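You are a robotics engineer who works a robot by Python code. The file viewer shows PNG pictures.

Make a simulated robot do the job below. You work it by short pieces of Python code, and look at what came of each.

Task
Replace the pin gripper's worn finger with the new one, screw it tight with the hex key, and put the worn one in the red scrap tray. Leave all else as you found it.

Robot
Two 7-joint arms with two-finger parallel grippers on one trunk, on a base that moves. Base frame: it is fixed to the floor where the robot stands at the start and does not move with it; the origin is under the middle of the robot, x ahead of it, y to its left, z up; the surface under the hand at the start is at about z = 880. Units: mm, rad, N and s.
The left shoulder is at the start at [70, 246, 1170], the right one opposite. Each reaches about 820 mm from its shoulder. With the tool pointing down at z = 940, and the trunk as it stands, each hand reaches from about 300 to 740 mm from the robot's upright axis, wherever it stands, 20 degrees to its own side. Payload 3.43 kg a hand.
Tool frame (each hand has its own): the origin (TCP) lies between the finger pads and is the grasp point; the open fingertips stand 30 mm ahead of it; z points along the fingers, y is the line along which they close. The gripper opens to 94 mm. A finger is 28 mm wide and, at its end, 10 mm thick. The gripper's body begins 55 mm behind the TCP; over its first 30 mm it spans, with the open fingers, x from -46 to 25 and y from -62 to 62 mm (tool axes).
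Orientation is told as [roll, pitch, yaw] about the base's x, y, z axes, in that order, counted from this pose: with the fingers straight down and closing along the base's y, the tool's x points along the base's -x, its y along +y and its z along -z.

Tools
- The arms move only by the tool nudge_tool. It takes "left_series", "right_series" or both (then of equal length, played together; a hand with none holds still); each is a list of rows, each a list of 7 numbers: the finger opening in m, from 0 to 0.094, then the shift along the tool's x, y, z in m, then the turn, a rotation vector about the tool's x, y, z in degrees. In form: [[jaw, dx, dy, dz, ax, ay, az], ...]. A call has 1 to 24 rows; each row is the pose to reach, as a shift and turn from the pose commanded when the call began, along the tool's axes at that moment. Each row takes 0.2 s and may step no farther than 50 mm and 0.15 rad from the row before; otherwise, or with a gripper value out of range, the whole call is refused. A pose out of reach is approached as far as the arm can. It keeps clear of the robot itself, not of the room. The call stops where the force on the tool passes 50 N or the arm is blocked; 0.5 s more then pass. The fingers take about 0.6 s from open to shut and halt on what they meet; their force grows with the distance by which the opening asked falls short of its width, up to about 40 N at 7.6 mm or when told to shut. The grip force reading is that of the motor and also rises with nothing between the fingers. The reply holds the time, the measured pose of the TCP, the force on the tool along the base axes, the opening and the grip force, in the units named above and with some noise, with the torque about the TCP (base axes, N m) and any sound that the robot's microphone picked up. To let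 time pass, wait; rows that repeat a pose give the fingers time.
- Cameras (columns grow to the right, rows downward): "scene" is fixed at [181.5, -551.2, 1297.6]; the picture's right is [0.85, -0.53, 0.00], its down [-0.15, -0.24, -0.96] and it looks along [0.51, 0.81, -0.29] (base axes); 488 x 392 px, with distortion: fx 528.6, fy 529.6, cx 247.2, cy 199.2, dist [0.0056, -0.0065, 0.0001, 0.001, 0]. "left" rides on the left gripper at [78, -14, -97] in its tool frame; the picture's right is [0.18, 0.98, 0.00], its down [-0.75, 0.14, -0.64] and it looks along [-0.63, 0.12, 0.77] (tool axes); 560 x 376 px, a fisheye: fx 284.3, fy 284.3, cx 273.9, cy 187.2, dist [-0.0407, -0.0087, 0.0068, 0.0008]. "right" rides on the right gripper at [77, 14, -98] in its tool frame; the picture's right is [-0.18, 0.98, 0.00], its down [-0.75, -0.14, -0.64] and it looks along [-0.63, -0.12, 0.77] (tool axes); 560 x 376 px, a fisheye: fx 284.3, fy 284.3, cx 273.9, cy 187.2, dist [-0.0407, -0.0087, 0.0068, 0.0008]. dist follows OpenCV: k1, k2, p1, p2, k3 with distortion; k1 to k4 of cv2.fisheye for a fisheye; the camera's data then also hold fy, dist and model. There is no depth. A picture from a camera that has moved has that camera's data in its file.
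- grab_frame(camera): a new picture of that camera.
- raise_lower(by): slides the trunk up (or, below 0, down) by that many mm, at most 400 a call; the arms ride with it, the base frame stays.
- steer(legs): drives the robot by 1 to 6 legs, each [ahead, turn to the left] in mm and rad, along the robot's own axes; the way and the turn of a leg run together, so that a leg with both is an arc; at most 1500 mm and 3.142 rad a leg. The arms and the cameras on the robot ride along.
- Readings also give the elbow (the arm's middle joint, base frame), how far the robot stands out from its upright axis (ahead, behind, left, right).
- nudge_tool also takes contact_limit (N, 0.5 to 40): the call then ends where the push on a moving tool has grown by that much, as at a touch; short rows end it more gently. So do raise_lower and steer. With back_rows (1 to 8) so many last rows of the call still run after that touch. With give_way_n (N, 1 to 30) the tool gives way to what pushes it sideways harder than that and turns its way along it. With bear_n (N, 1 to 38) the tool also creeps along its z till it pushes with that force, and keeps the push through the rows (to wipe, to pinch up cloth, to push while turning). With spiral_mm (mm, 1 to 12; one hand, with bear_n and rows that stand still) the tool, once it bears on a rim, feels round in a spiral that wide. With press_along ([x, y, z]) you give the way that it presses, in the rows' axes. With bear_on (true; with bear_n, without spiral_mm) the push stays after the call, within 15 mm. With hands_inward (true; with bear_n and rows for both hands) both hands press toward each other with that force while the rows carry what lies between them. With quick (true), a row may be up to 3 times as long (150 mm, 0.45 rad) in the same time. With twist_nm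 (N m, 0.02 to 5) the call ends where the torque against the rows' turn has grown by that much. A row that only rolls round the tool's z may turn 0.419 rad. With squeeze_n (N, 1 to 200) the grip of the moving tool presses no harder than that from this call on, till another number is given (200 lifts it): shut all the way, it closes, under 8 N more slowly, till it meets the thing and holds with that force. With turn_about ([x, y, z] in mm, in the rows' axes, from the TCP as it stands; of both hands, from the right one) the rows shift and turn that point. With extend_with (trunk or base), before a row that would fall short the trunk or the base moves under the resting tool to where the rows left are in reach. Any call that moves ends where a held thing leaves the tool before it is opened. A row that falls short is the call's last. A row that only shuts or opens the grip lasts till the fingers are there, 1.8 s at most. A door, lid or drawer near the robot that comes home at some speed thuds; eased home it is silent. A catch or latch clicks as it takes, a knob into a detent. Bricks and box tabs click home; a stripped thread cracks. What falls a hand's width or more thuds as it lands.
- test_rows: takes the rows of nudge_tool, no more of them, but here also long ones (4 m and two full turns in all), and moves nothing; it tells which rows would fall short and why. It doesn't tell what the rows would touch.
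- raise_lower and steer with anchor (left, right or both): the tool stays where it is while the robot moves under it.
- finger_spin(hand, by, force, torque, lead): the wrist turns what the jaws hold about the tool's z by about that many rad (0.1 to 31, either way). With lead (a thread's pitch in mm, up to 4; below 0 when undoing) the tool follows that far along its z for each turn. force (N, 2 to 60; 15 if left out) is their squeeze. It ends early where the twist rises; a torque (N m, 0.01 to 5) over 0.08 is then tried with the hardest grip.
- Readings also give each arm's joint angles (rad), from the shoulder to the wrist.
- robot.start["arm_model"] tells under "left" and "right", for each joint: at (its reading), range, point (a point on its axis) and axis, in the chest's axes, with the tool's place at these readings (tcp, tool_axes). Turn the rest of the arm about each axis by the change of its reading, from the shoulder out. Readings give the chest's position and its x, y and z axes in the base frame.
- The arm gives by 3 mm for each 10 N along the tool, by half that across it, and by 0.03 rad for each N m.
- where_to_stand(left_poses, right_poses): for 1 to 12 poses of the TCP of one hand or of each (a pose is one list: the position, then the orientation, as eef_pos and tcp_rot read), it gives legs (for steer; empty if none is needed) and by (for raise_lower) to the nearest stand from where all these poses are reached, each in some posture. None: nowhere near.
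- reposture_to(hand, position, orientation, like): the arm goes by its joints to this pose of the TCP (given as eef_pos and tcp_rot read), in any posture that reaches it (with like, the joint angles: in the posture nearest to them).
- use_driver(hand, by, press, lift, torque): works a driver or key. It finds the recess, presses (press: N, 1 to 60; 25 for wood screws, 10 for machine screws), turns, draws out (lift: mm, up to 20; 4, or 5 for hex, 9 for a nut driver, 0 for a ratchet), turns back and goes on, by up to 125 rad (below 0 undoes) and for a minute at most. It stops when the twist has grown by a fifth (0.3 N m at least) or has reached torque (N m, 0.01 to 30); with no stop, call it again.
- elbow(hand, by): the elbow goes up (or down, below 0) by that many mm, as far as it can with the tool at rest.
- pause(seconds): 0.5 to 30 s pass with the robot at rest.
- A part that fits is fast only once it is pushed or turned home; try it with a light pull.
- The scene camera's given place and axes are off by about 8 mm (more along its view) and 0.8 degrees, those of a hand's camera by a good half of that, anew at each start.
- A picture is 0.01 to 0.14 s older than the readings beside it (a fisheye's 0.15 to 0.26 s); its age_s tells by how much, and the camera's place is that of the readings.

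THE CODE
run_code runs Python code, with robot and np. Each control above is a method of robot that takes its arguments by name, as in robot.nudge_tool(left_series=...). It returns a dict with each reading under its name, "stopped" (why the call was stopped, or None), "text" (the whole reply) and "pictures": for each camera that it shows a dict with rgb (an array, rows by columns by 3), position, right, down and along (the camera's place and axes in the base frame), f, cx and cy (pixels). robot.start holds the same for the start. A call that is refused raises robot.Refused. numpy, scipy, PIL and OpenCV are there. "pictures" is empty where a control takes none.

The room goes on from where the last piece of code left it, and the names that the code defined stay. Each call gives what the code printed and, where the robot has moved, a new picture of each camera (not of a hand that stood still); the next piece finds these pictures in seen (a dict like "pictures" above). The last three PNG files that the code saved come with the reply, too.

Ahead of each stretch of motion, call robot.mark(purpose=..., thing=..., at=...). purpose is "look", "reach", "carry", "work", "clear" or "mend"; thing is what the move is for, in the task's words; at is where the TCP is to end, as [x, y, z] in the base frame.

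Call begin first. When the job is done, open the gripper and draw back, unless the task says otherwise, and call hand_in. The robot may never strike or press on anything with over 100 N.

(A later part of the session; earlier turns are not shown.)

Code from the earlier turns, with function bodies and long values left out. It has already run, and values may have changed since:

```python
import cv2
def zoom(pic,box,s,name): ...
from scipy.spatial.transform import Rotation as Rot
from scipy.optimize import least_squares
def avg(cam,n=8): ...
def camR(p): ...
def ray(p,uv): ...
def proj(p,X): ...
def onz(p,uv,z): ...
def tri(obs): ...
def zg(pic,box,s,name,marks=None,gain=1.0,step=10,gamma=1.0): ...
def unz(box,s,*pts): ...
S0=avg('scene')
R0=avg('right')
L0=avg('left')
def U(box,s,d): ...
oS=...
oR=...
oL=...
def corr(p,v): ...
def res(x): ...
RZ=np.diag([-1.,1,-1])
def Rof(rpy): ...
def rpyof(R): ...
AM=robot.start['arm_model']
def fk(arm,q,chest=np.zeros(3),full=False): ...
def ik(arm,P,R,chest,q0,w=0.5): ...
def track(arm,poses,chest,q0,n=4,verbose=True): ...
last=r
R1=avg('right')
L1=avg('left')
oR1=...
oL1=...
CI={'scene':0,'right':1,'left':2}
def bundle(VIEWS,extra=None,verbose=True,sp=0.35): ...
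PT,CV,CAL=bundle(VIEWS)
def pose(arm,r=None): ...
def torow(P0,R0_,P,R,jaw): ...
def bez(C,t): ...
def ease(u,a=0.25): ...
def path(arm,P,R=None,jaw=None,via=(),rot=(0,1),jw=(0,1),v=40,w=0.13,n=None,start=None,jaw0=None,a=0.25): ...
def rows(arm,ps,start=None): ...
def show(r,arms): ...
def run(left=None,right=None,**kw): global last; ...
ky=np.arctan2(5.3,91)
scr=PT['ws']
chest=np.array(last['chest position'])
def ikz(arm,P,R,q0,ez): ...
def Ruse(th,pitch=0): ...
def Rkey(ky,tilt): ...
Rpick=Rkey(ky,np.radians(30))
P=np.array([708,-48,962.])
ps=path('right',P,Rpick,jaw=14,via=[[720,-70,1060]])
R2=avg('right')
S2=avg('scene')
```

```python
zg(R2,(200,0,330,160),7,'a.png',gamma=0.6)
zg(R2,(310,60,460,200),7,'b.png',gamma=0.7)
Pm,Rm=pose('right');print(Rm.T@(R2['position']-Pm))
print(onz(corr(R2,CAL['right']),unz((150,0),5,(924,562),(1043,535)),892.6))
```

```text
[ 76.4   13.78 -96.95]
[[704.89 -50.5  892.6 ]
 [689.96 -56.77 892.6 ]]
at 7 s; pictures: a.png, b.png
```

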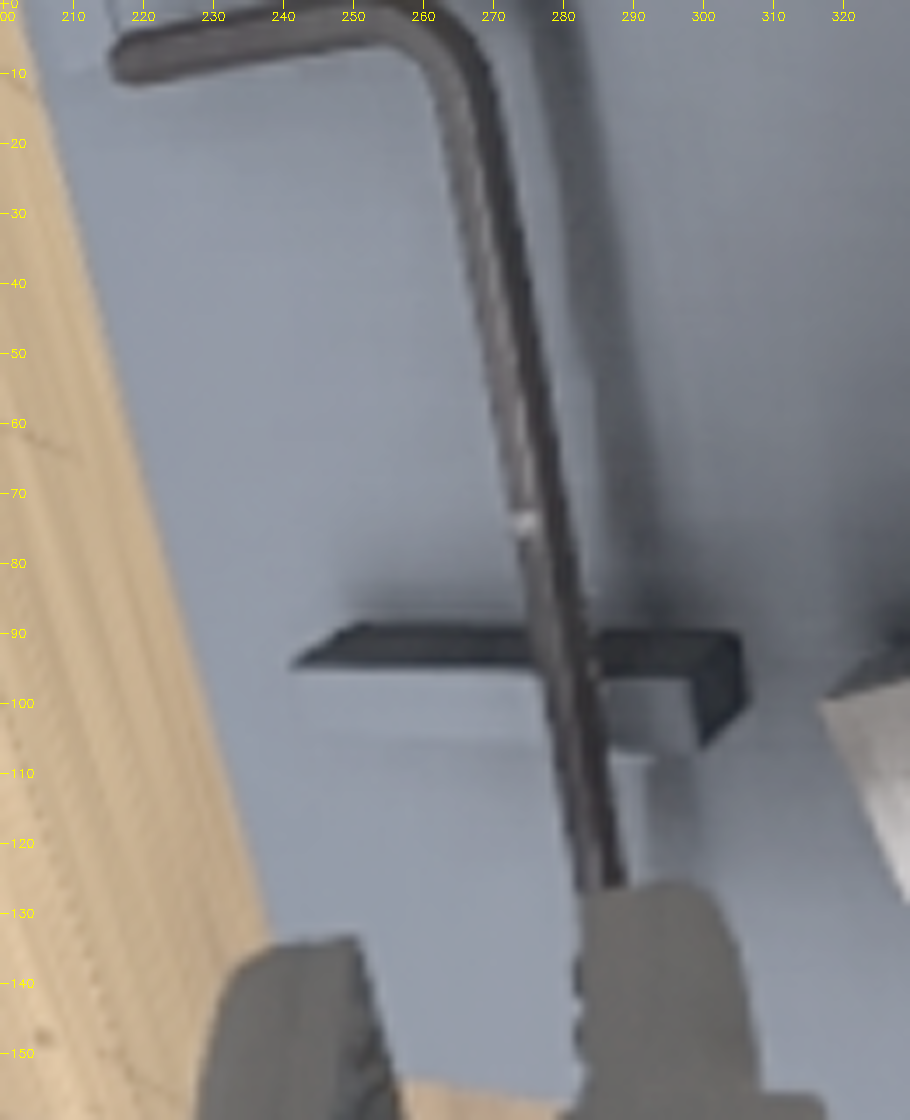

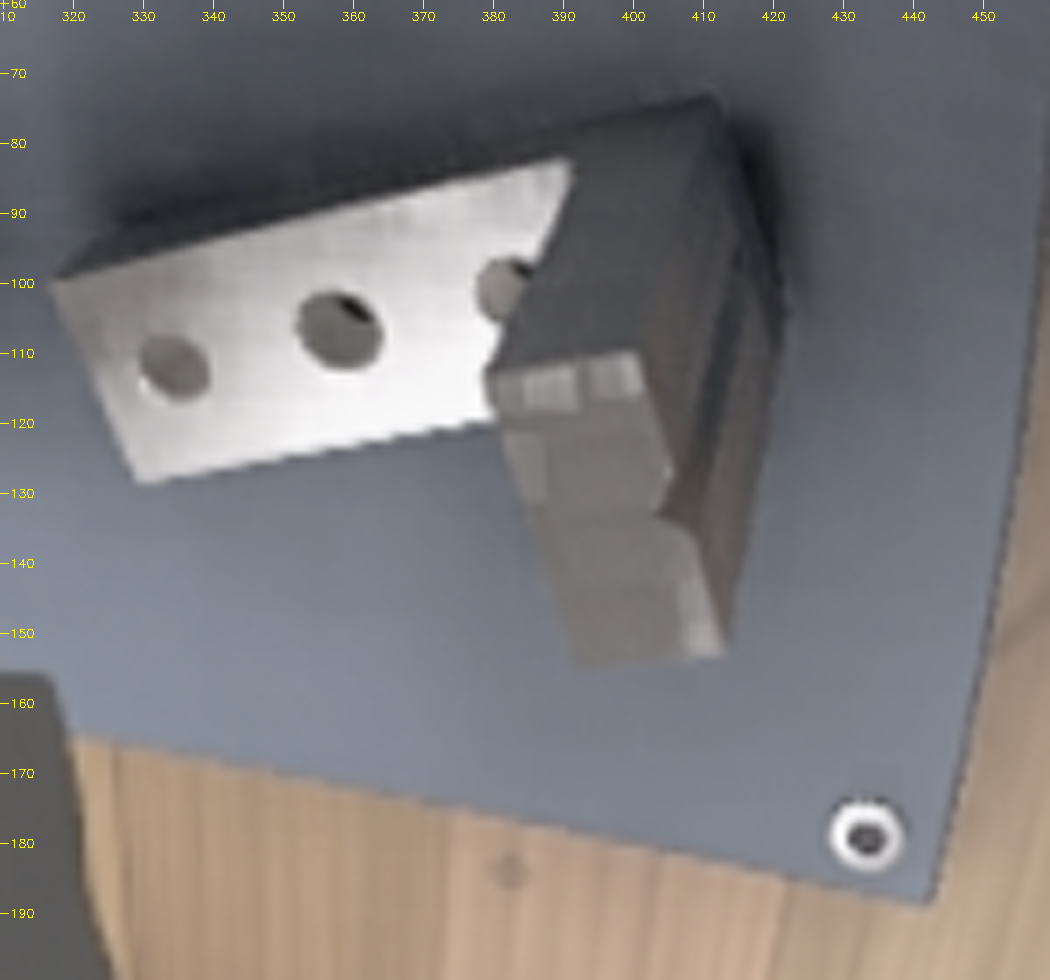

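```python
oR2={**U((310,60),7,dict(nf3=(175,368),nf2=(340,330),K1=(867,835),nfa=(50,281),nfb=(136,484),nft=(574,668))),
     **U((200,0),7,dict(kshort=(116,60),r1a=(693,679),r1b=(288,667)))}
oR1.update(U((280,0),9,dict(nfa=(874,110),nfb=(986,60),r1a=(876,178),r1b=(917,451))))
oS.update(U((290,290),8,dict(r1a=(640,251),r1b=(791,186),nfa=(593,266),r3a=(1172,378))))
oL1.update(U((15,5),7,dict(nfa=(292,379),nfb=(337,348))))
oL.update(U((20,90),8,dict(nfa=(377,420),nfb=(420,397))))
VIEWS=[('scene',S0,oS),('right',R0,oR),('left',L0,oL),('right',R1,oR1),('left',L1,oL1),('right',R2,oR2)]
def rig(p,o):
    q=dict(p);Rr=Rot.from_rotvec([0,0,o[2]]).as_matrix()
    q['position']=Rr@p['position']+[o[0],o[1],0]
    for k in('right','down','along'): q[k]=Rr@p[k]
    return q
def bundle(VIEWS,extra=None,verbose=True,sp=0.35,only=None):
    names=sorted({k for c,p,o in VIEWS for k in o if sum(k in oo for cc,pp,oo in VIEWS)>1})
    X0=np.array([tri([(p,o[k]) for c,p,o in VIEWS if k in o])[0] for k in names]);nv=len(VIEWS)
    idx=[[j for j,k in enumerate(names) if k in o] for c,p,o in VIEWS]
    uv=[np.array([o[names[j]] for j in ii]) for ii,(c,p,o) in zip(idx,VIEWS)]
    B=21
    def cams(x):
        out=[corr(p,x[6*CI[c]:6*CI[c]+6]+x[B+6*i:B+6+6*i]) for i,(c,p,o) in enumerate(VIEWS)]
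        for i in range(3): out[i]=rig(out[i],x[18:21])
        return out
    def res(x,det=False):
        X=x[B+6*nv:].reshape(-1,3);r=[];cs=cams(x)
        for i,q in enumerate(cs):
            e=proj(q,X[idx[i]])-uv[i]
            if det: print(i,VIEWS[i][0],'rms %.2f'%np.sqrt((e**2).mean()),x[B+6*i:B+6+6*i]*[1,1,1,57,57,57],[(names[j],np.round(ee,1)) for j,ee in zip(idx[i],e) if np.hypot(*ee)>0.8])
            r+=list(e.ravel()/sp)
            v=x[B+6*i:B+6+6*i];k=0.01 if VIEWS[i][0]=='scene' else 1
            r+=list(v[:3]/(0.5*k))+list(v[3:]/(0.002*k))
        for i in range(3):
            v=x[6*i:6*i+6];r+=list(v[:3]/([4,4,10] if i==0 else [2.5,2.5,4]))+list(v[3:]/(0.008 if i==0 else 0.005))
        r+=list(x[18:21]/[5,4,0.006])
        D=dict(zip(names,X))
        for grp in (['K1','K2','K3','K4'],['G1','G2','G3','G4'],['nf1','nf2','nf3','nfa','nfb'],['w1','w3'],['r1a','r1b','r3a']):
            g=[k for k in grp if k in D]
            for k in g[1:]: r.append((D[k][2]-D[g[0]][2])/0.15)
        if extra: r+=list(extra(D,cs))
        return np.array(r)
    s=least_squares(res,np.r_[np.zeros(B+6*nv),X0.ravel()],x_scale='jac',loss='soft_l1',f_scale=2,max_nfev=30)
    D=dict(zip(names,s.x[B+6*nv:].reshape(-1,3)))
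    if verbose:
        print(s.cost,'\n',s.x[:18].reshape(3,6)*[1,1,1,57,57,57],s.x[18:21]*[1,1,57]);res(s.x,True)
        C=np.sqrt(np.diag(np.linalg.pinv(s.jac.T@s.jac)))[B+6*nv:].reshape(-1,3)
        for k,c in zip(D,C):
            if only is None or k in only: print(k,D[k],'+-',c)
    return D,cams(s.x),{c:s.x[6*i:6*i+6] for c,i in CI.items()}
PT,CV,CAL=bundle(VIEWS)
Sc,Rc,Lc,R1c,L1c,R2c=CV
Pm,Rm=pose('right')
mk=[Pm+Rm@np.array([sx*14,sy*(7.15+t),30]) for sx in(-1,1) for sy in (-1,1) for t in (0,10)]
zg(R2,(200,90,340,200),7,'a.png',gamma=0.6,marks=proj(R2c,mk))
zg(S2,(320,250,400,320),11,'b.png',gamma=0.6,marks=proj(Sc,mk))
```

```text
28.003503336098373 
 [[  2.07  -0.   -17.12   0.2    0.44  -0.23]
 [  0.    -4.1   -1.3    0.27  -0.02  -0.01]
 [  1.15   2.76   0.29  -0.05  -0.16  -0.4 ]] [ 4.66 -0.02  0.02]
0 scene rms 0.17 [ 0. -0. -0.  0.  0. -0.] []
1 right rms 0.13 [-0.02 -0.18  0.19  0.07 -0.04 -0.04] []
2 left rms 0.22 [ 0.05 -0.02  0.12  0.03  0.05  0.02] []
3 right rms 0.17 [ 0.06  0.01 -0.07 -0.01  0.04 -0.  ] []
4 left rms 0.24 [-0.    0.12 -0.11 -0.04 -0.08 -0.07] [('ktip', array([-0.2,  1. ]))]
5 right rms 0.14 [-0.05  0.04 -0.15 -0.01  0.    0.04] []
G1 [645.87 216.78 893.2 ] +- [1.5  1.85 2.66]
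G2 [739.02 221.81 893.2 ] +- [1.63 1.94 2.66]
G3 [747.29  79.33 893.2 ] +- [1.35 1.5  2.66]
G4 [653.94  73.79 893.2 ] +- [1.22 1.43 2.65]
K1 [634.73 -18.4  889.54] +- [1.07 1.25 2.63]
K2 [777.08 -10.11 889.54] +- [1.27 1.31 2.63]
K3 [ 786.56 -162.85  889.55] +- [1.25 1.11 2.63]
K4 [ 643.79 -171.51  889.52] +- [1.1  1.13 2.63]
bl [668.86 187.33 929.8 ] +- [1.98 2.94 3.11]
br [673.16 106.55 930.43] +- [1.35 1.54 2.61]
gs [ 694.11  186.51 1000.63] +- [1.42 1.66 2.52]
hole [ 668.4  -133.18  906.6 ] +- [1.1  1.13 2.64]
kshort [ 767.39 -123.43  903.56] +- [1.21 1.08 2.67]
ktip [731.34 -31.7  902.38] +- [1.18 1.23 2.67]
nf1 [671.84 -68.26 898.01] +- [1.17 1.38 2.63]
nf2 [686.23 -61.7  898.03] +- [1.06 1.15 2.63]
nf3 [700.54 -55.7  898.05] +- [1.07 1.15 2.63]
nfa [711.66 -61.96 898.  ] +- [1.09 1.13 2.63]
nfb [704.38 -43.41 897.97] +- [1.08 1.17 2.63]
r1a [722.61 -63.16 898.97] +- [1.11 1.15 2.67]
r1b [766.14 -60.43 898.98] +- [1.21 1.18 2.67]
r3a [ 771.27 -144.95  898.95] +- [1.26 1.18 2.67]
w1 [698.43 125.84 995.74] +- [1.44 1.76 2.48]
w3 [699.96  94.71 995.74] +- [1.2  1.41 2.47]
ws [ 699.09  110.04 1000.7 ] +- [1.3  1.73 2.6 ]
at 7 s; pictures: a.png, b.png
```

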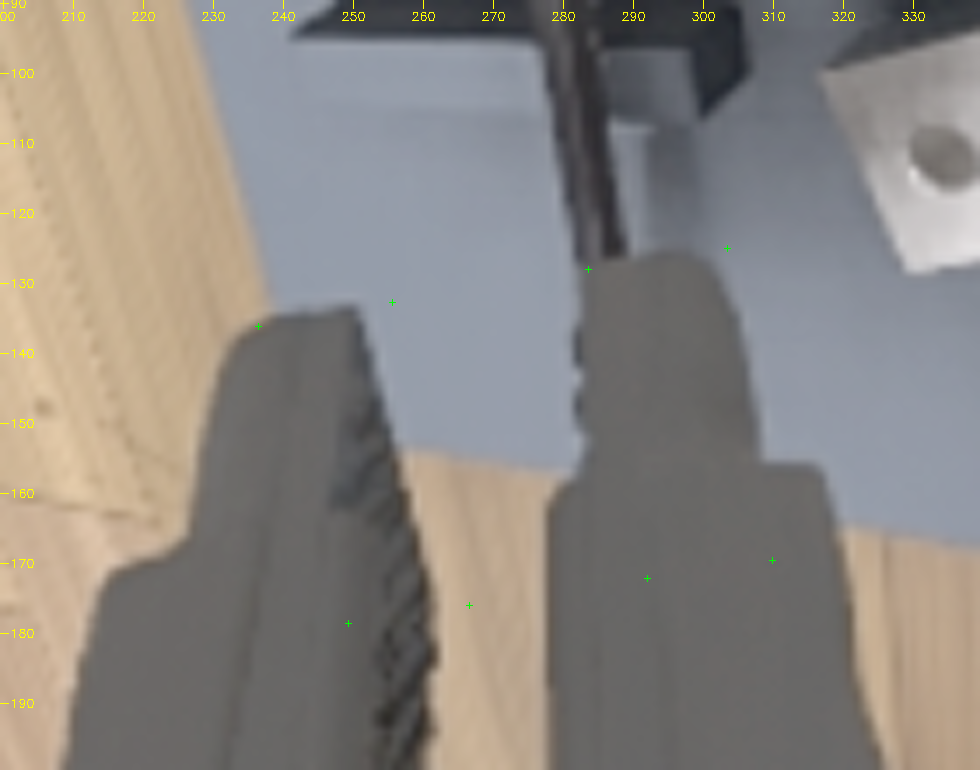

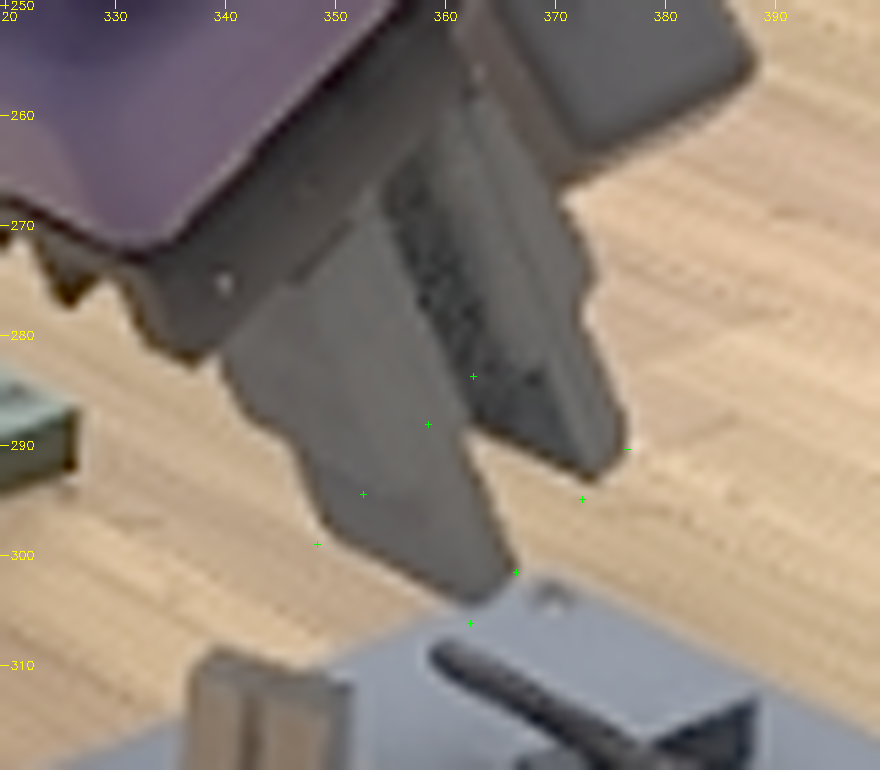

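```python
for r,a in ((robot.start,'right'),(robot.start,'left'),(last,'right')):
    if a in r['pictures']:
        Pm,Rm=pose(a,r);p=r['pictures'][a];print(a,Rm.T@(p['position']-Pm),np.round(1000*Rm.T@camR(p)).ravel())
for nm,p,r,a in (('R0',R0,robot.start,'right'),('L0',L0,robot.start,'left'),('R2',R2,last,'right'),('seen',seen['right'],last,'right')):
    Pm,Rm=pose(a,r);print(nm,Rm.T@(p['position']-Pm),np.round(1000*Rm.T@camR(p)).ravel())
print(last['text'])
ch=np.array(last['chest position']);CA=np.array(last['chest axes']).T
print(ch+CA@fk('right',last['right_joint angles'])[0])
zg(L0,(160,85,210,125),12,'a.png',gamma=0.7);zg(L0,(345,115,395,155),12,'b.png',gamma=0.7)
```

```text
right [ 77.5   16.   -97.78] [-185. -755. -629.  983. -141. -120.    2. -640.  768.]
left [ 78.68 -15.78 -97.5 ] [ 186. -754. -630.  983.  141.  121.   -2. -641.  767.]
R0 [ 77.5   16.   -97.78] [-185. -755. -629.  983. -141. -120.    2. -640.  768.]
L0 [ 78.68 -15.78 -97.5 ] [ 186. -754. -630.  983.  141.  121.   -2. -641.  767.]
R2 [ 76.4   13.78 -96.95] [-184. -751. -634.  983. -142. -118.   -2. -645.  764.]
seen [ 76.4   13.78 -96.95] [-184. -751. -634.  983. -142. -118.   -2. -645.  764.]
time_s: 6.8
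left_eef_pos: [666.4, 348.3, 1226.6]
left_tcp_rot: [0.0, 0.0, -0.006]
left_force: [0.1, -0.2, 0.5]
left_torque: [0.0, -0.02, -0.01]
left_grip_width: 94.1
left_grip_force: 0.0
left_joint angles: [2.943, -0.052, -0.339, 1.583, 0.62, -1.663, 0.155]
left_elbow: [351.5, 239.0, 1448.8]
right_eef_pos: [705.0, -48.0, 962.5]
right_tcp_rot: [-0.528, 0.0, 1.629]
right_force: [-0.5, -0.7, -0.9]
right_torque: [-0.02, 0.0, 0.01]
right_grip_width: 14.3
right_grip_force: 0.0
right_joint angles: [2.515, -0.12, 0.513, 1.957, -1.309, -0.452, 0.225]
right_elbow: [451.1, -199.6, 1385.2]
right joints allow a turn about the tool's z of: [0.873, -3.316]
trunk travel left (down, up): [-750.0, 90.0]
robot x, y, heading: [192.4, 0.4, -0.008]
stands out: [543.0, 272.0, 413.0, 309.0]
chest position: [193.7, -0.0, 1169.6]
chest axes: [[1.0, -0.0049, -0.0002], [0.0049, 1.0, -0.0002], [0.0002, 0.0002, 1.0]]
[705.07 -48.72 963.08]
at 7 s; pictures: a.png, b.png
```

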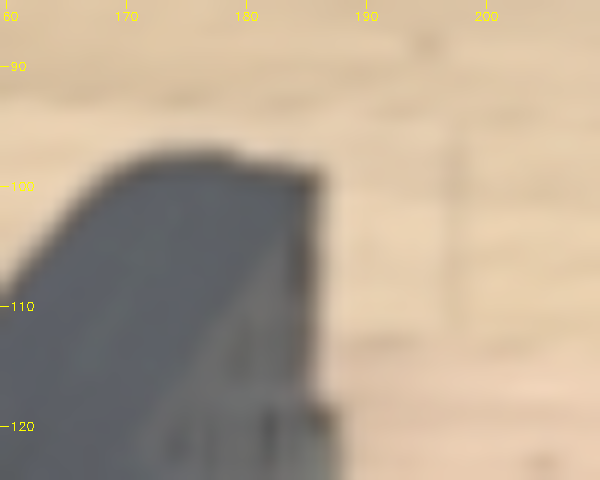

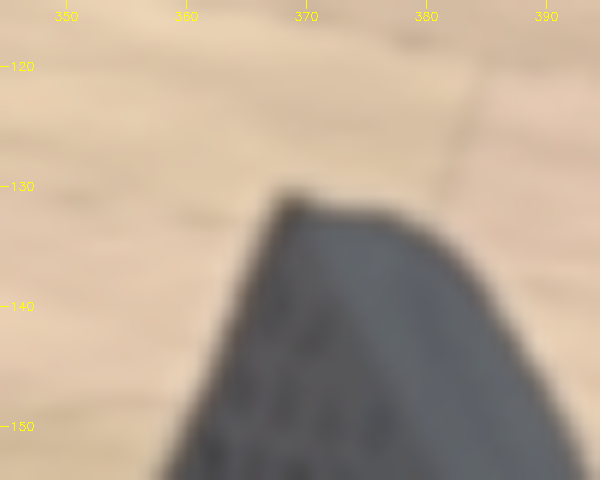

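```python
L2=avg('left')
Pm,Rm=pose('left');print(Rm.T@(L2['position']-Pm),np.round(1000*Rm.T@camR(L2)).ravel(),L2['position'],L1['position'])
ch=np.array(last['chest position']);print(ch+CA@fk('left',last['left_joint angles'])[0])
zg(L2,(15,5,205,105),7,'b.png',gamma=0.8)
a=cv2.cvtColor(L1['rgb'][5:95,15:205],cv2.COLOR_RGB2GRAY).astype(np.float32);b=cv2.cvtColor(L2['rgb'][5:95,15:205],cv2.COLOR_RGB2GRAY).astype(np.float32)
print(cv2.phaseCorrelate(a,b))
print(proj(corr(L2,CAL['left']),PT['gs'])-proj(corr(L1,CAL['left']),PT['gs']))
```

```text
[ 79.11 -15.37 -98.  ] [ 184. -754. -631.  983.  142.  118.    1. -642.  767.] [ 587.2  333.4 1324.6] [ 590.7  332.9 1323.7]
[ 665.75  348.22 1226.44]
((-0.24965397060107364, -1.1008569193373674), 0.8781054335611838)
[0.72 1.59]
at 7 s; pictures: b.png
```

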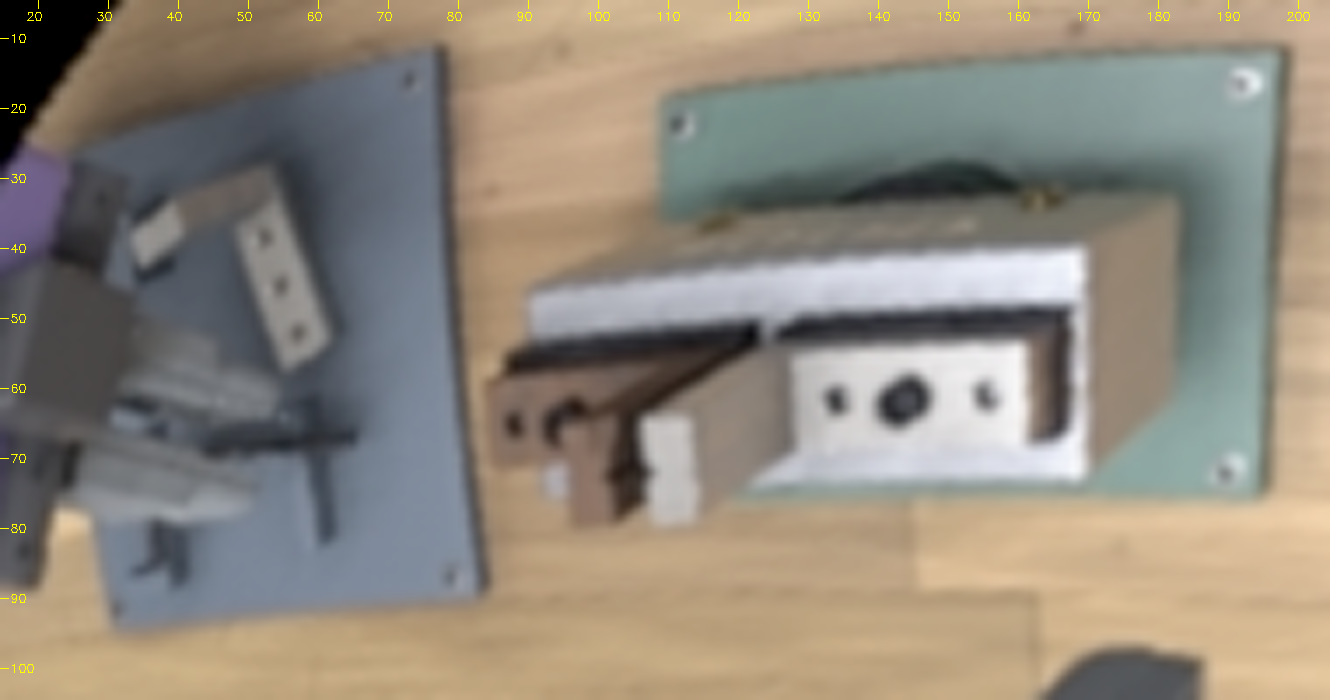

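```python
oL2=U((15,5),7,dict(K1=(409,80),K2=(451,575),nf1=(264,236),nf2=(281,285),nf3=(297,333),G4=(681,124),G1=(1242,83),G2=(1226,472),gs=(899,401),w3=(515,424),nfa=(287,374),nfb=(333,343)))
MR={'right':RZ.T@camR(R0),'left':RZ.T@camR(L0)}
MP={'right':np.array([77.2,15.3,-97.8]),'left':np.array([78.3,-15.6,-97.9])}
def toolcam(arm,cal):
    p=dict(R0);p['position']=MP[arm];p['right'],p['down'],p['along']=MR[arm].T
    return corr(p,cal)
def tcp_from(p,arm):
    R=camR(p)@MR[arm].T;return p['position']-R@MP[arm],R
FO=[('right',94,1,(359.9,117.3)),('right',94,-1,(179.5,147.8)),('right',14.3,-1,(250.3,132.6)),('right',14.3,1,(282.5,126.3)),('left',94.1,-1,(186.5,98.3)),('left',94.1,1,(367.8,130.0))]
def bundle(VIEWS,extra=None,verbose=True,sp=0.35,only=None,loose=(3,),init=None):
    names=sorted({k for c,p,o in VIEWS for k in o if sum(k in oo for cc,pp,oo in VIEWS)>1})
    X0=np.array([PT[k] if k in PT else tri([(p,o[k]) for c,p,o in VIEWS if k in o])[0] for k in names]);nv=len(VIEWS)
    idx=[[j for j,k in enumerate(names) if k in o] for c,p,o in VIEWS]
    uv=[np.array([o[names[j]] for j in ii]) for ii,(c,p,o) in zip(idx,VIEWS)]
    B=24
    def cams(x):
        out=[corr(p,x[6*CI[c]:6*CI[c]+6]+x[B+6*i:B+6+6*i]) for i,(c,p,o) in enumerate(VIEWS)]
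        for i in range(3): out[i]=rig(out[i],x[18:21])
        return out
    def res(x,det=False):
        X=x[B+6*nv:].reshape(-1,3);r=[];cs=cams(x)
        for i,q in enumerate(cs):
            e=proj(q,X[idx[i]])-uv[i]
            if det: print(i,VIEWS[i][0],'rms %.2f'%np.sqrt((e**2).mean()),x[B+6*i:B+6+6*i]*[1,1,1,57,57,57],[(names[j],np.round(ee,1)) for j,ee in zip(idx[i],e) if np.hypot(*ee)>0.8])
            r+=list(e.ravel()/sp)
            v=x[B+6*i:B+6+6*i];k=0.01 if VIEWS[i][0]=='scene' else (6 if i in loose else 1)
            r+=list(v[:3]/(0.5*k))+list(v[3:]/(0.0015*k))
        for i in range(3):
            v=x[6*i:6*i+6];r+=list(v[:3]/([4,4,10] if i==0 else [2.5,2.5,4]))+list(v[3:]/(0.008 if i==0 else 0.005))
        r+=list(x[18:21]/[4,4,0.006])+list(x[21:24]/[1,1,0.4])
        tc={a:toolcam(a,x[6*CI[a]:6*CI[a]+6]) for a in('left','right')}
        for a,j,sg,u in FO:
            e=proj(tc[a],[13+x[21],sg*(j/2+0.7+x[22]),30+x[23]])-u;r+=list(e/0.6)
            if det: print('  finger',a,j,sg,e)
        D=dict(zip(names,X))
        for grp in (['K1','K2','K3','K4'],['G1','G2','G3','G4'],['nf1','nf2','nf3','nfa','nfb'],['w1','w3'],['r1a','r1b','r3a']):
            g=[k for k in grp if k in D]
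            for k in g[1:]: r.append((D[k][2]-D[g[0]][2])/0.15)
        if extra: r+=list(extra(D,cs))
        return np.array(r)
    s=least_squares(res,np.r_[np.zeros(B+6*nv),X0.ravel()],x_scale='jac',loss='soft_l1',f_scale=2,max_nfev=25)
    D=dict(zip(names,s.x[B+6*nv:].reshape(-1,3)))
    if verbose:
        print(s.cost,'\n',s.x[:18].reshape(3,6)*[1,1,1,57,57,57],s.x[18:21]*[1,1,57],s.x[21:24]);res(s.x,True)
        C=np.sqrt(np.diag(np.linalg.pinv(s.jac.T@s.jac)))[B+6*nv:].reshape(-1,3)
        for k,c in zip(D,C):
            if only is None or k in only: print(k,D[k],'+-',c)
    return D,cams(s.x),{c:s.x[6*i:6*i+6] for c,i in CI.items()}
VIEWS=[('scene',S0,oS),('right',R0,oR),('left',L0,oL),('right',R1,oR1),('left',L2,oL2),('right',R2,oR2)]
P2,Rm2=tcp_from(R2,'right');print(P2,rpyof(Rm2))
def extra(D,cs):
    return (proj(cs[0],P2+Rm2@np.array([13,-7.9,30]))-unz((320,250),11,(594,483))[0])/0.7
PT,CV,CAL=bundle(VIEWS,extra)
Sc,Rc,Lc,R1c,L2c,R2c=CV
```

```text
[706.24 -46.55 962.76] [-0.53 -0.    1.63]
29.5970069833974 
 [[  2.08  -0.27 -17.43   0.26   0.53  -0.23]
 [  0.81  -2.88  -0.91   0.2   -0.04   0.05]
 [ -0.18   6.32   2.29  -0.02   0.09  -0.2 ]] [0.84 0.01 0.06] [0.94 0.41 0.08]
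0 scene rms 0.17 [ 0. -0. -0.  0.  0. -0.] []
1 right rms 0.13 [ 0.09 -0.14  0.25  0.03 -0.01 -0.02] []
2 left rms 0.22 [-0.02 -0.01 -0.1   0.02 -0.05 -0.01] []
3 right rms 0.16 [ 0.02 -2.06 -2.43 -0.08  0.08 -0.06] []
4 left rms 0.14 [ 0.18  0.01  0.19 -0.01  0.07  0.01] []
5 right rms 0.13 [ 0.03  0.01 -0.3  -0.    0.01  0.02] []
  finger right 94 1 [ 0.02 -0.5 ]
  finger right 94 -1 [ 0.11 -0.89]
  finger right 14.3 -1 [-0.06  0.34]
  finger right 14.3 1 [-0.12  1.22]
  finger left 94.1 -1 [-0.19  0.15]
  finger left 94.1 1 [ 0.08 -0.04]
G1 [644.89 218.87 893.31] +- [0.95 0.91 1.05]
G2 [738.46 223.88 893.31] +- [1.07 0.97 1.06]
G3 [746.63  81.12 893.31] +- [0.93 0.94 1.06]
G4 [652.96  75.6  893.3 ] +- [0.83 0.91 1.05]
K1 [633.72 -16.68 889.34] +- [0.74 0.9  1.02]
K2 [776.66  -8.6  889.37] +- [0.91 0.91 1.02]
K3 [ 786.11 -161.71  889.34] +- [1.07 0.92 1.03]
K4 [ 642.63 -170.34  889.3 ] +- [0.95 0.97 1.03]
bl [667.88 189.3  930.1 ] +- [1.62 2.54 1.94]
br [672.05 108.09 930.9 ] +- [0.94 1.01 1.12]
gs [ 692.77  188.07 1001.32] +- [0.81 0.8  1.01]
hole [ 667.6  -131.75  906.11] +- [0.97 0.96 1.2 ]
kshort [ 766.86 -122.1   903.25] +- [0.99 0.84 1.13]
ktip [730.87 -30.26 902.49] +- [0.89 0.92 1.16]
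nf1 [670.56 -66.16 897.8 ] +- [0.95 1.18 1.06]
nf2 [685.39 -60.13 897.81] +- [0.75 0.86 1.06]
nf3 [699.74 -54.15 897.84] +- [0.76 0.85 1.06]
nfa [710.89 -60.44 897.79] +- [0.79 0.84 1.06]
nfb [703.61 -41.81 897.75] +- [0.77 0.87 1.06]
r1a [721.91 -61.63 898.74] +- [0.82 0.86 1.09]
r1b [765.6  -58.88 898.75] +- [0.96 0.88 1.09]
r3a [ 770.78 -143.72  898.72] +- [1.1  1.01 1.09]
w1 [697.29 127.47 996.29] +- [1.03 1.27 0.93]
w3 [698.79  96.24 996.29] +- [0.76 0.86 0.92]
ws [ 698.02  111.73 1001.16] +- [0.96 1.31 1.2 ]
at 7 s; pictures: none, as the robot has not moved
```

```python
from scipy.ndimage import map_coordinates
def prof(pic,a,b,n=None,ch=2):
    a=np.array(a,float);b=np.array(b,float);n=n or int(np.linalg.norm(b-a)*5)+1
    t=np.linspace(0,1,n)[:,None];u=a+(b-a)*t
    im=pic['rgb'][...,ch].astype(float) if ch is not None else pic['rgb'].mean(2)
    return u,map_coordinates(im,[u[:,1],u[:,0]],order=3)
def edges(pic,a,b,ch=2):
    u,v=prof(pic,a,b,ch=ch);g=np.gradient(v);return u[np.argmin(g)],u[np.argmax(g)]
ln=[]
for v in (22,30,40,50,60,80,112,118,123):
    c=266+(v-22)*19.5/101;e1,e2=edges(R2,(c-7,v+1),(c+7,v-1))
    X=onz(R2c,(e1+e2)/2,901.3);dist=np.linalg.norm(X-R2c['position']);w=np.arccos(ray(R2c,e1)@ray(R2c,e2))*dist
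    ln.append(X);print(v,X,'w %.2f'%w)
ln=np.array(ln);pf=np.polyfit(ln[:,1],ln[:,0],1);print(pf,np.degrees(np.arctan(pf[0])))
for u in (222,230,238):
    e1,e2=edges(R2,(u,0),(u+1,15));print(onz(R2c,(e1+e2)/2,901.3))
print('rib1',[onz(R2c,u,898.7) for u in unz((200,0),7,(693,679),(702,752),(288,667),(610,752))])
print('R1 key',[onz(R1c,u,901.3) for u in unz((280,0),9,(1085,237),(800,252),(560,275),(500,340),(520,496))])
print('R1 ribs',[onz(R1c,u,898.7) for u in unz((280,0),9,(415,238),(457,232),(468,510),(378,528),(388,578),(520,555),(512,512))])
print('S key',[onz(Sc,u,901.3) for u in unz((290,290),8,(556,152),(1060,307))])
```

```text
22 [ 733.99 -109.15  901.3 ] w 5.31
30 [ 733.81 -104.25  901.3 ] w 4.91
40 [732.17 -98.24 901.3 ] w 2.58
50 [733.5  -91.85 901.3 ] w 4.92
60 [731.86 -85.78 901.3 ] w 2.42
80 [732.94 -72.66 901.3 ] w 5.25
112 [732.71 -50.65 901.3 ] w 4.93
118 [732.68 -46.28 901.3 ] w 5.12
123 [732.09 -42.74 901.3 ] w 5.04
[ -0.02 731.64] -0.8948850765623221
[ 763.59 -121.58  901.3 ]
[ 757.45 -121.8   901.3 ]
[ 751.6  -121.77  901.3 ]
rib1 [array([721.93, -61.6 , 898.7 ]), array([721.8 , -54.51, 898.7 ]), array([765.67, -58.83, 898.7 ]), array([731.05, -53.27, 898.7 ])]
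R1 key [array([731.24, -29.65, 901.3 ]), array([732.69, -75.61, 901.3 ]), array([ 733.88, -111.82,  901.3 ]), array([ 742.97, -121.79,  901.3 ]), array([ 767.26, -121.83,  901.3 ])]
R1 ribs [array([ 726.62, -131.41,  898.7 ]), array([ 726.34, -125.3 ,  898.7 ]), array([ 769.24, -129.34,  898.7 ]), array([ 770.42, -142.91,  898.7 ]), array([ 778.42, -142.48,  898.7 ]), array([ 777.18, -122.43,  898.7 ]), array([ 770.29, -122.85,  898.7 ])]
S key [array([732.87, -27.61, 901.3 ]), array([ 769.9 , -120.27,  901.3 ])]
at 7 s; pictures: none, as the robot has not moved
```

```python
def cur(arm):
    return tcp_from(robot.grab_frame(camera=arm)['pictures'][arm],arm)
def pose(arm,r=None):
    if r is None: return cur(arm)
    return np.array(r[arm+'_eef_pos'],float),Rof(r[arm+'_tcp_rot'])
def cc(p,arm): return corr(p,CAL[arm])
ky=np.radians(1.4);Rpick=Rkey(ky,np.radians(30));zt=Rpick[:,2]
C=np.array([732.3,-37.5,901.3])
P=C-(30+5)*zt
ps=path('right',P,Rpick,jaw=10,v=12)
print(len(ps))
run(right=rows('right',ps))
R3=avg('right');P3,Rm3=tcp_from(R3,'right');print(P,P3,rpyof(Rm3),rpyof(Rpick))
R3c=cc(R3,'right')
mk=[[732.3-0.024*(y+37.5),y,901.3] for y in (-110,-90,-70,-50,-30)]+[PT[k] for k in('r1a','r1b','nfa','nfb','nf3')]
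zg(R3,(190,0,400,170),6,'a.png',gamma=0.6,marks=proj(R3c,mk))
```

```text
4
t 8.1 stopped: None
right [714.6, -40.8, 933.0] [-0.521, 0.007, 1.595] F [0.5, 0.1, -0.3] T [-0.05, 0.03, 0.0] w 10.3 gf 0.1 q [2.428, -0.206, 0.485, 1.874, -1.337, -0.443, 0.311]
  > right joints allow a turn about the tool's z of: [0.349, -3.316]
[714.81 -37.93 931.61] [714.43 -37.2  933.14] [-0.52  0.    1.59] [-0.52 -0.    1.6 ]
at 8 s; pictures: scene, right, a.png
```

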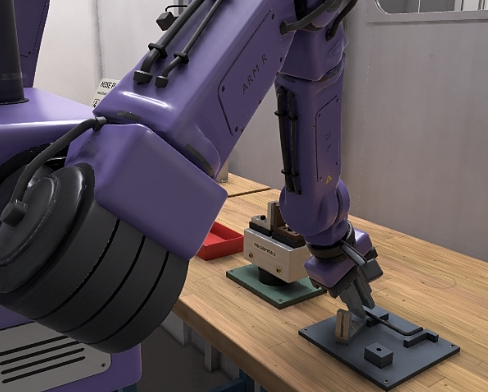

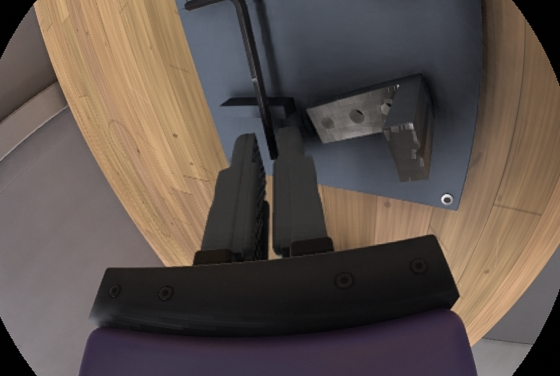

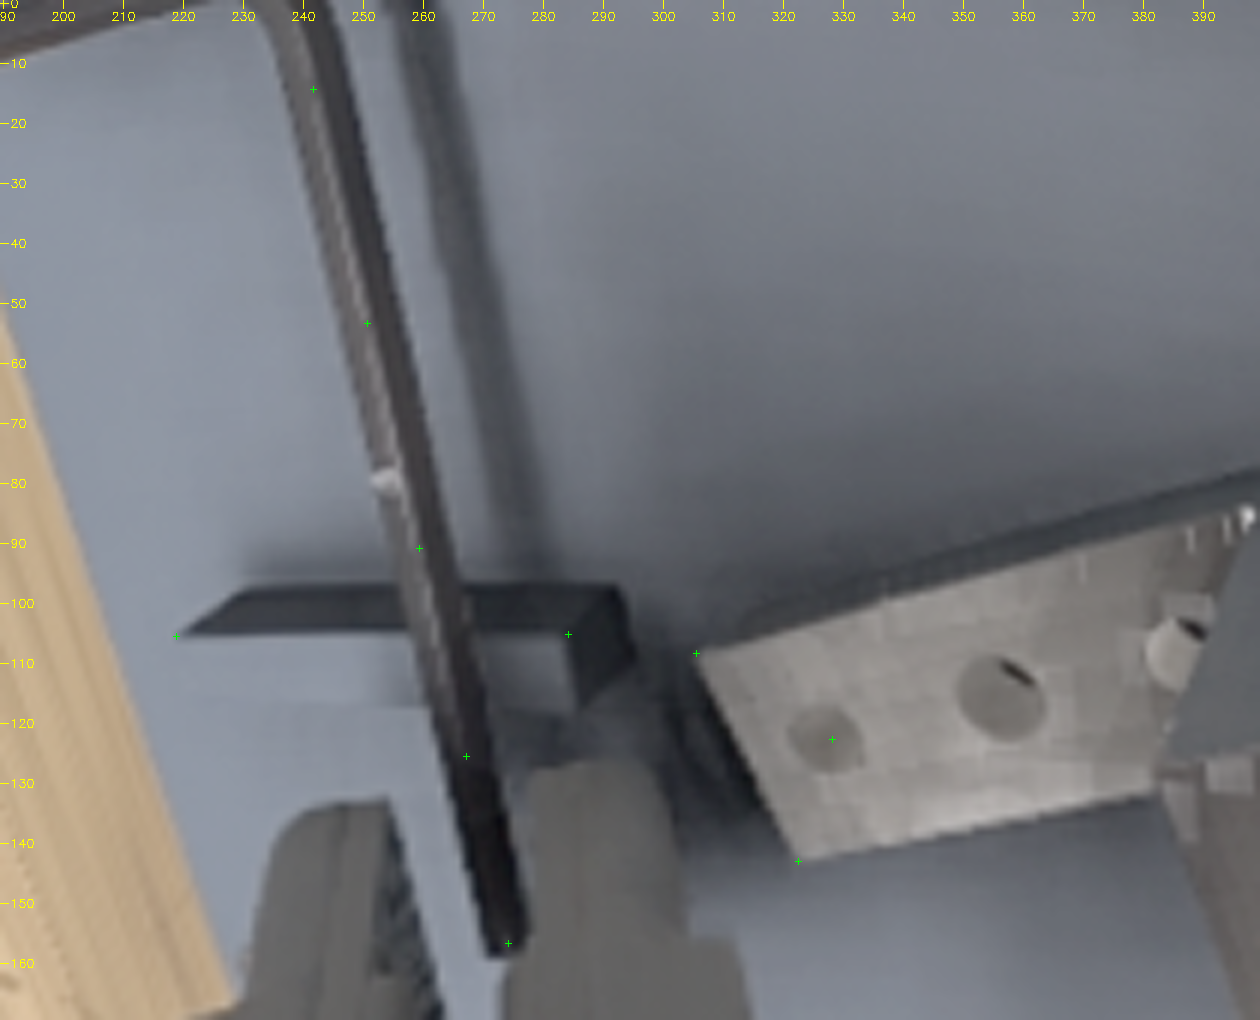

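```python
st=pose('right')
ps=[(C-(30-d)*zt,Rpick,10) for d in (-3,0,2,3,4,5,5.7,6.4,7.1,7.8,8.5)]
run(right=rows('right',ps,st),contact_limit=3)
R4=avg('right',4);P4,Rm4=tcp_from(R4,'right');print(P4,rpyof(Rm4),'key in tool',Rm4.T@(C-P4))
R4c=cc(R4,'right')
zg(R4,(190,0,400,190),5,'a.png',gamma=0.6,marks=proj(R4c,mk))
```

```text
t 11.0 stopped: stopped in row 11 (right hand): the force on the tool changed by as much as was asked; the commanded pose now lies on the row's line, as far along as the tool got
right [720.6, -39.4, 920.8] [-0.529, 0.0, 1.595] F [0.5, 0.1, 0.8] T [-0.03, -0.02, -0.01] w 10.2 gf 0.1 q [2.365, -0.171, 0.494, 1.85, -1.435, -0.485, 0.384]
  > right joints allow a turn about the tool's z of: [0.873, -3.316]
  > stopped in row 11 (right hand): the force on the tool changed by as much as was asked; the commanded pose now lies on the row's line, as far along as the tool got
[720.82 -38.5  924.5 ] [-0.53 -0.    1.6 ] key in tool [-0.69  1.72 25.84]
at 11 s; pictures: scene, right, a.png
```

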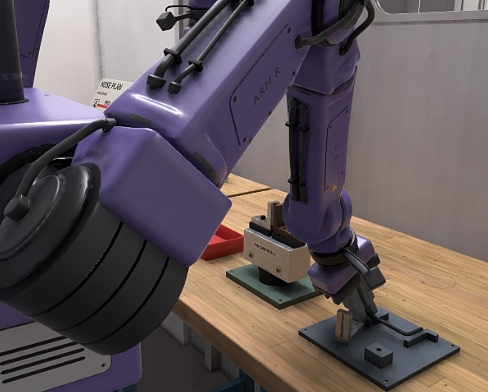

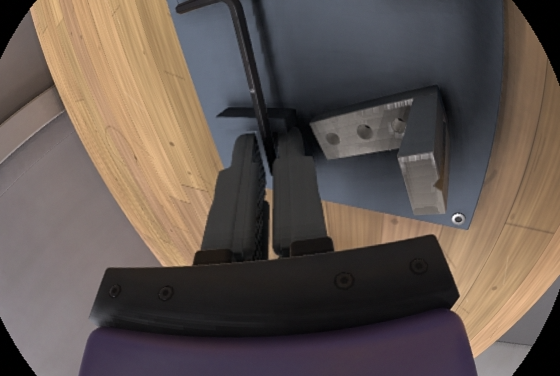

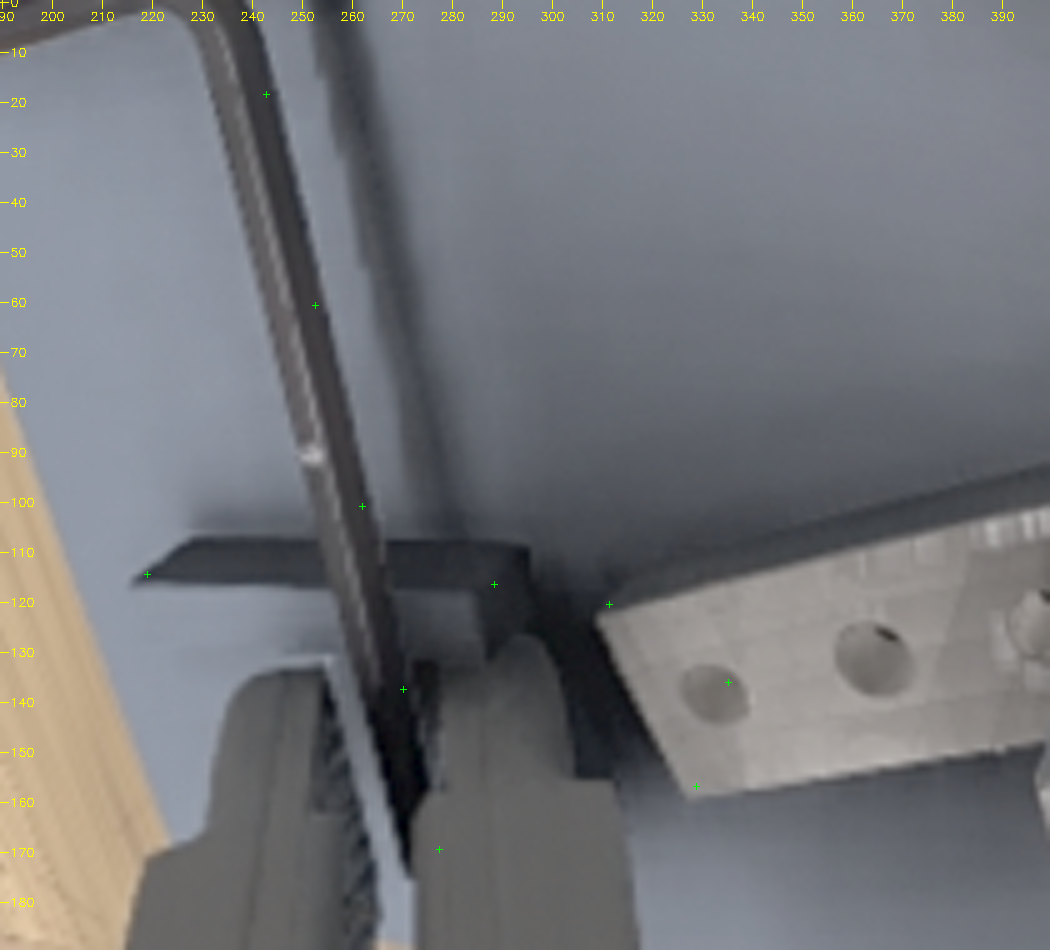

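```python
CH=np.array([194.0,-0.2,1169.8]);CAx=Rot.from_rotvec([0,0,-0.0055]).as_matrix()
def fkb(arm,q):
    p,r=fk(arm,q);return CH+CAx@p,CAx@r
def pnp(pic,arm,obs,sp=0.35,pts=None):
    pts=pts or PT;c=cc(pic,arm);ks=[k for k in obs if k in pts];X=np.array([pts[k] for k in ks]);u=np.array([obs[k] for k in ks])
    f=lambda v:np.r_[((proj(corr(c,v),X)-u)/sp).ravel(),v[:3]/1.5,v[3:]/0.003]
    s=least_squares(f,np.zeros(6),x_scale=[1,1,1,.01,.01,.01]);print('pnp',s.x*[1,1,1,57,57,57],'rms %.2f'%(sp*np.sqrt((s.fun[:-6]**2).mean())))
    c=corr(c,s.x);t=toolcam(arm,CAL[arm]);R=camR(c)@camR(t).T
    return c,c['position']-R@t['position'],R
oR4=U((190,0),5,dict(r1b=(132,585),r1a=(475,592),nfa=(598,617),nfb=(688,797),nf3=(715,694),nf2=(875,659)))
R4c,P4,Rm4=pnp(R4,'right',oR4);print(P4,rpyof(Rm4),'key in tool',Rm4.T@(C-P4))
oR3=U((190,0),6,dict(r1b=(178,636),r1a=(563,635),nfa=(694,655),nfb=(798,861),nf3=(825,738),nf2=(1001,698)))
R3c,P3,Rm3=pnp(R3,'right',oR3);print(P3,rpyof(Rm3))
for q in ([2.515,-0.12,0.513,1.957,-1.309,-0.452,0.225],[2.428,-0.206,0.485,1.874,-1.337,-0.443,0.311],last['right_joint angles']):
    p,r=fkb('right',q);print(p,np.round(rpyof(r)*1000))
print(last['chest position'],last['chest axes'])
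```

```text
pnp [ 1.4  -1.24  1.54  0.04 -0.    0.13] rms 0.43
[720.66 -38.29 922.04] [-0.53 -0.    1.59] key in tool [-0.49  0.31 23.79]
pnp [ 0.3   0.02 -0.66 -0.04 -0.04 -0.04] rms 0.30
[713.92 -37.5  933.51] [-0.52  0.    1.6 ]
[705.37 -49.19 963.37] [-526.   -2. 1629.]
[714.9  -39.37 933.56] [-522.    4. 1594.]
[720.79 -40.56 922.19] [-529.    1. 1593.]
[193.5, -0.2, 1169.7] [[1.0, -0.0049, -0.0001], [0.0049, 1.0, 0.0], [0.0001, 0.0, 1.0]]
at 11 s; pictures: none, as the robot has not moved
```

```python
QLOG={'R0':robot.start['right_joint angles'],'R2':[2.515,-0.12,0.513,1.957,-1.309,-0.452,0.225],'R3':[2.428,-0.206,0.485,1.874,-1.337,-0.443,0.311],'R4':last['right_joint angles'],'L2':[2.943,-0.052,-0.339,1.583,0.62,-1.663,0.155]}
run(right=[[0,0,0,0,0,0,0]]*2)
R5=avg('right',4)
zg(R5,(160,0,400,190),5,'a.png',gamma=0.6)
```

```text
t 11.8 stopped: None
right [720.6, -39.4, 920.8] [-0.529, 0.0, 1.595] F [-0.3, 0.3, 0.1] T [-0.04, -0.02, 0.01] w 3.8 gf 39.9 q [2.365, -0.173, 0.494, 1.848, -1.433, -0.487, 0.384]
  > left_mean force: [-0.01, -0.14, 0.08]
  > right_mean force: [-0.39, 0.0, 0.27]
  > right joints allow a turn about the tool's z of: [0.873, -3.316]
at 12 s; pictures: scene, right, a.png
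```

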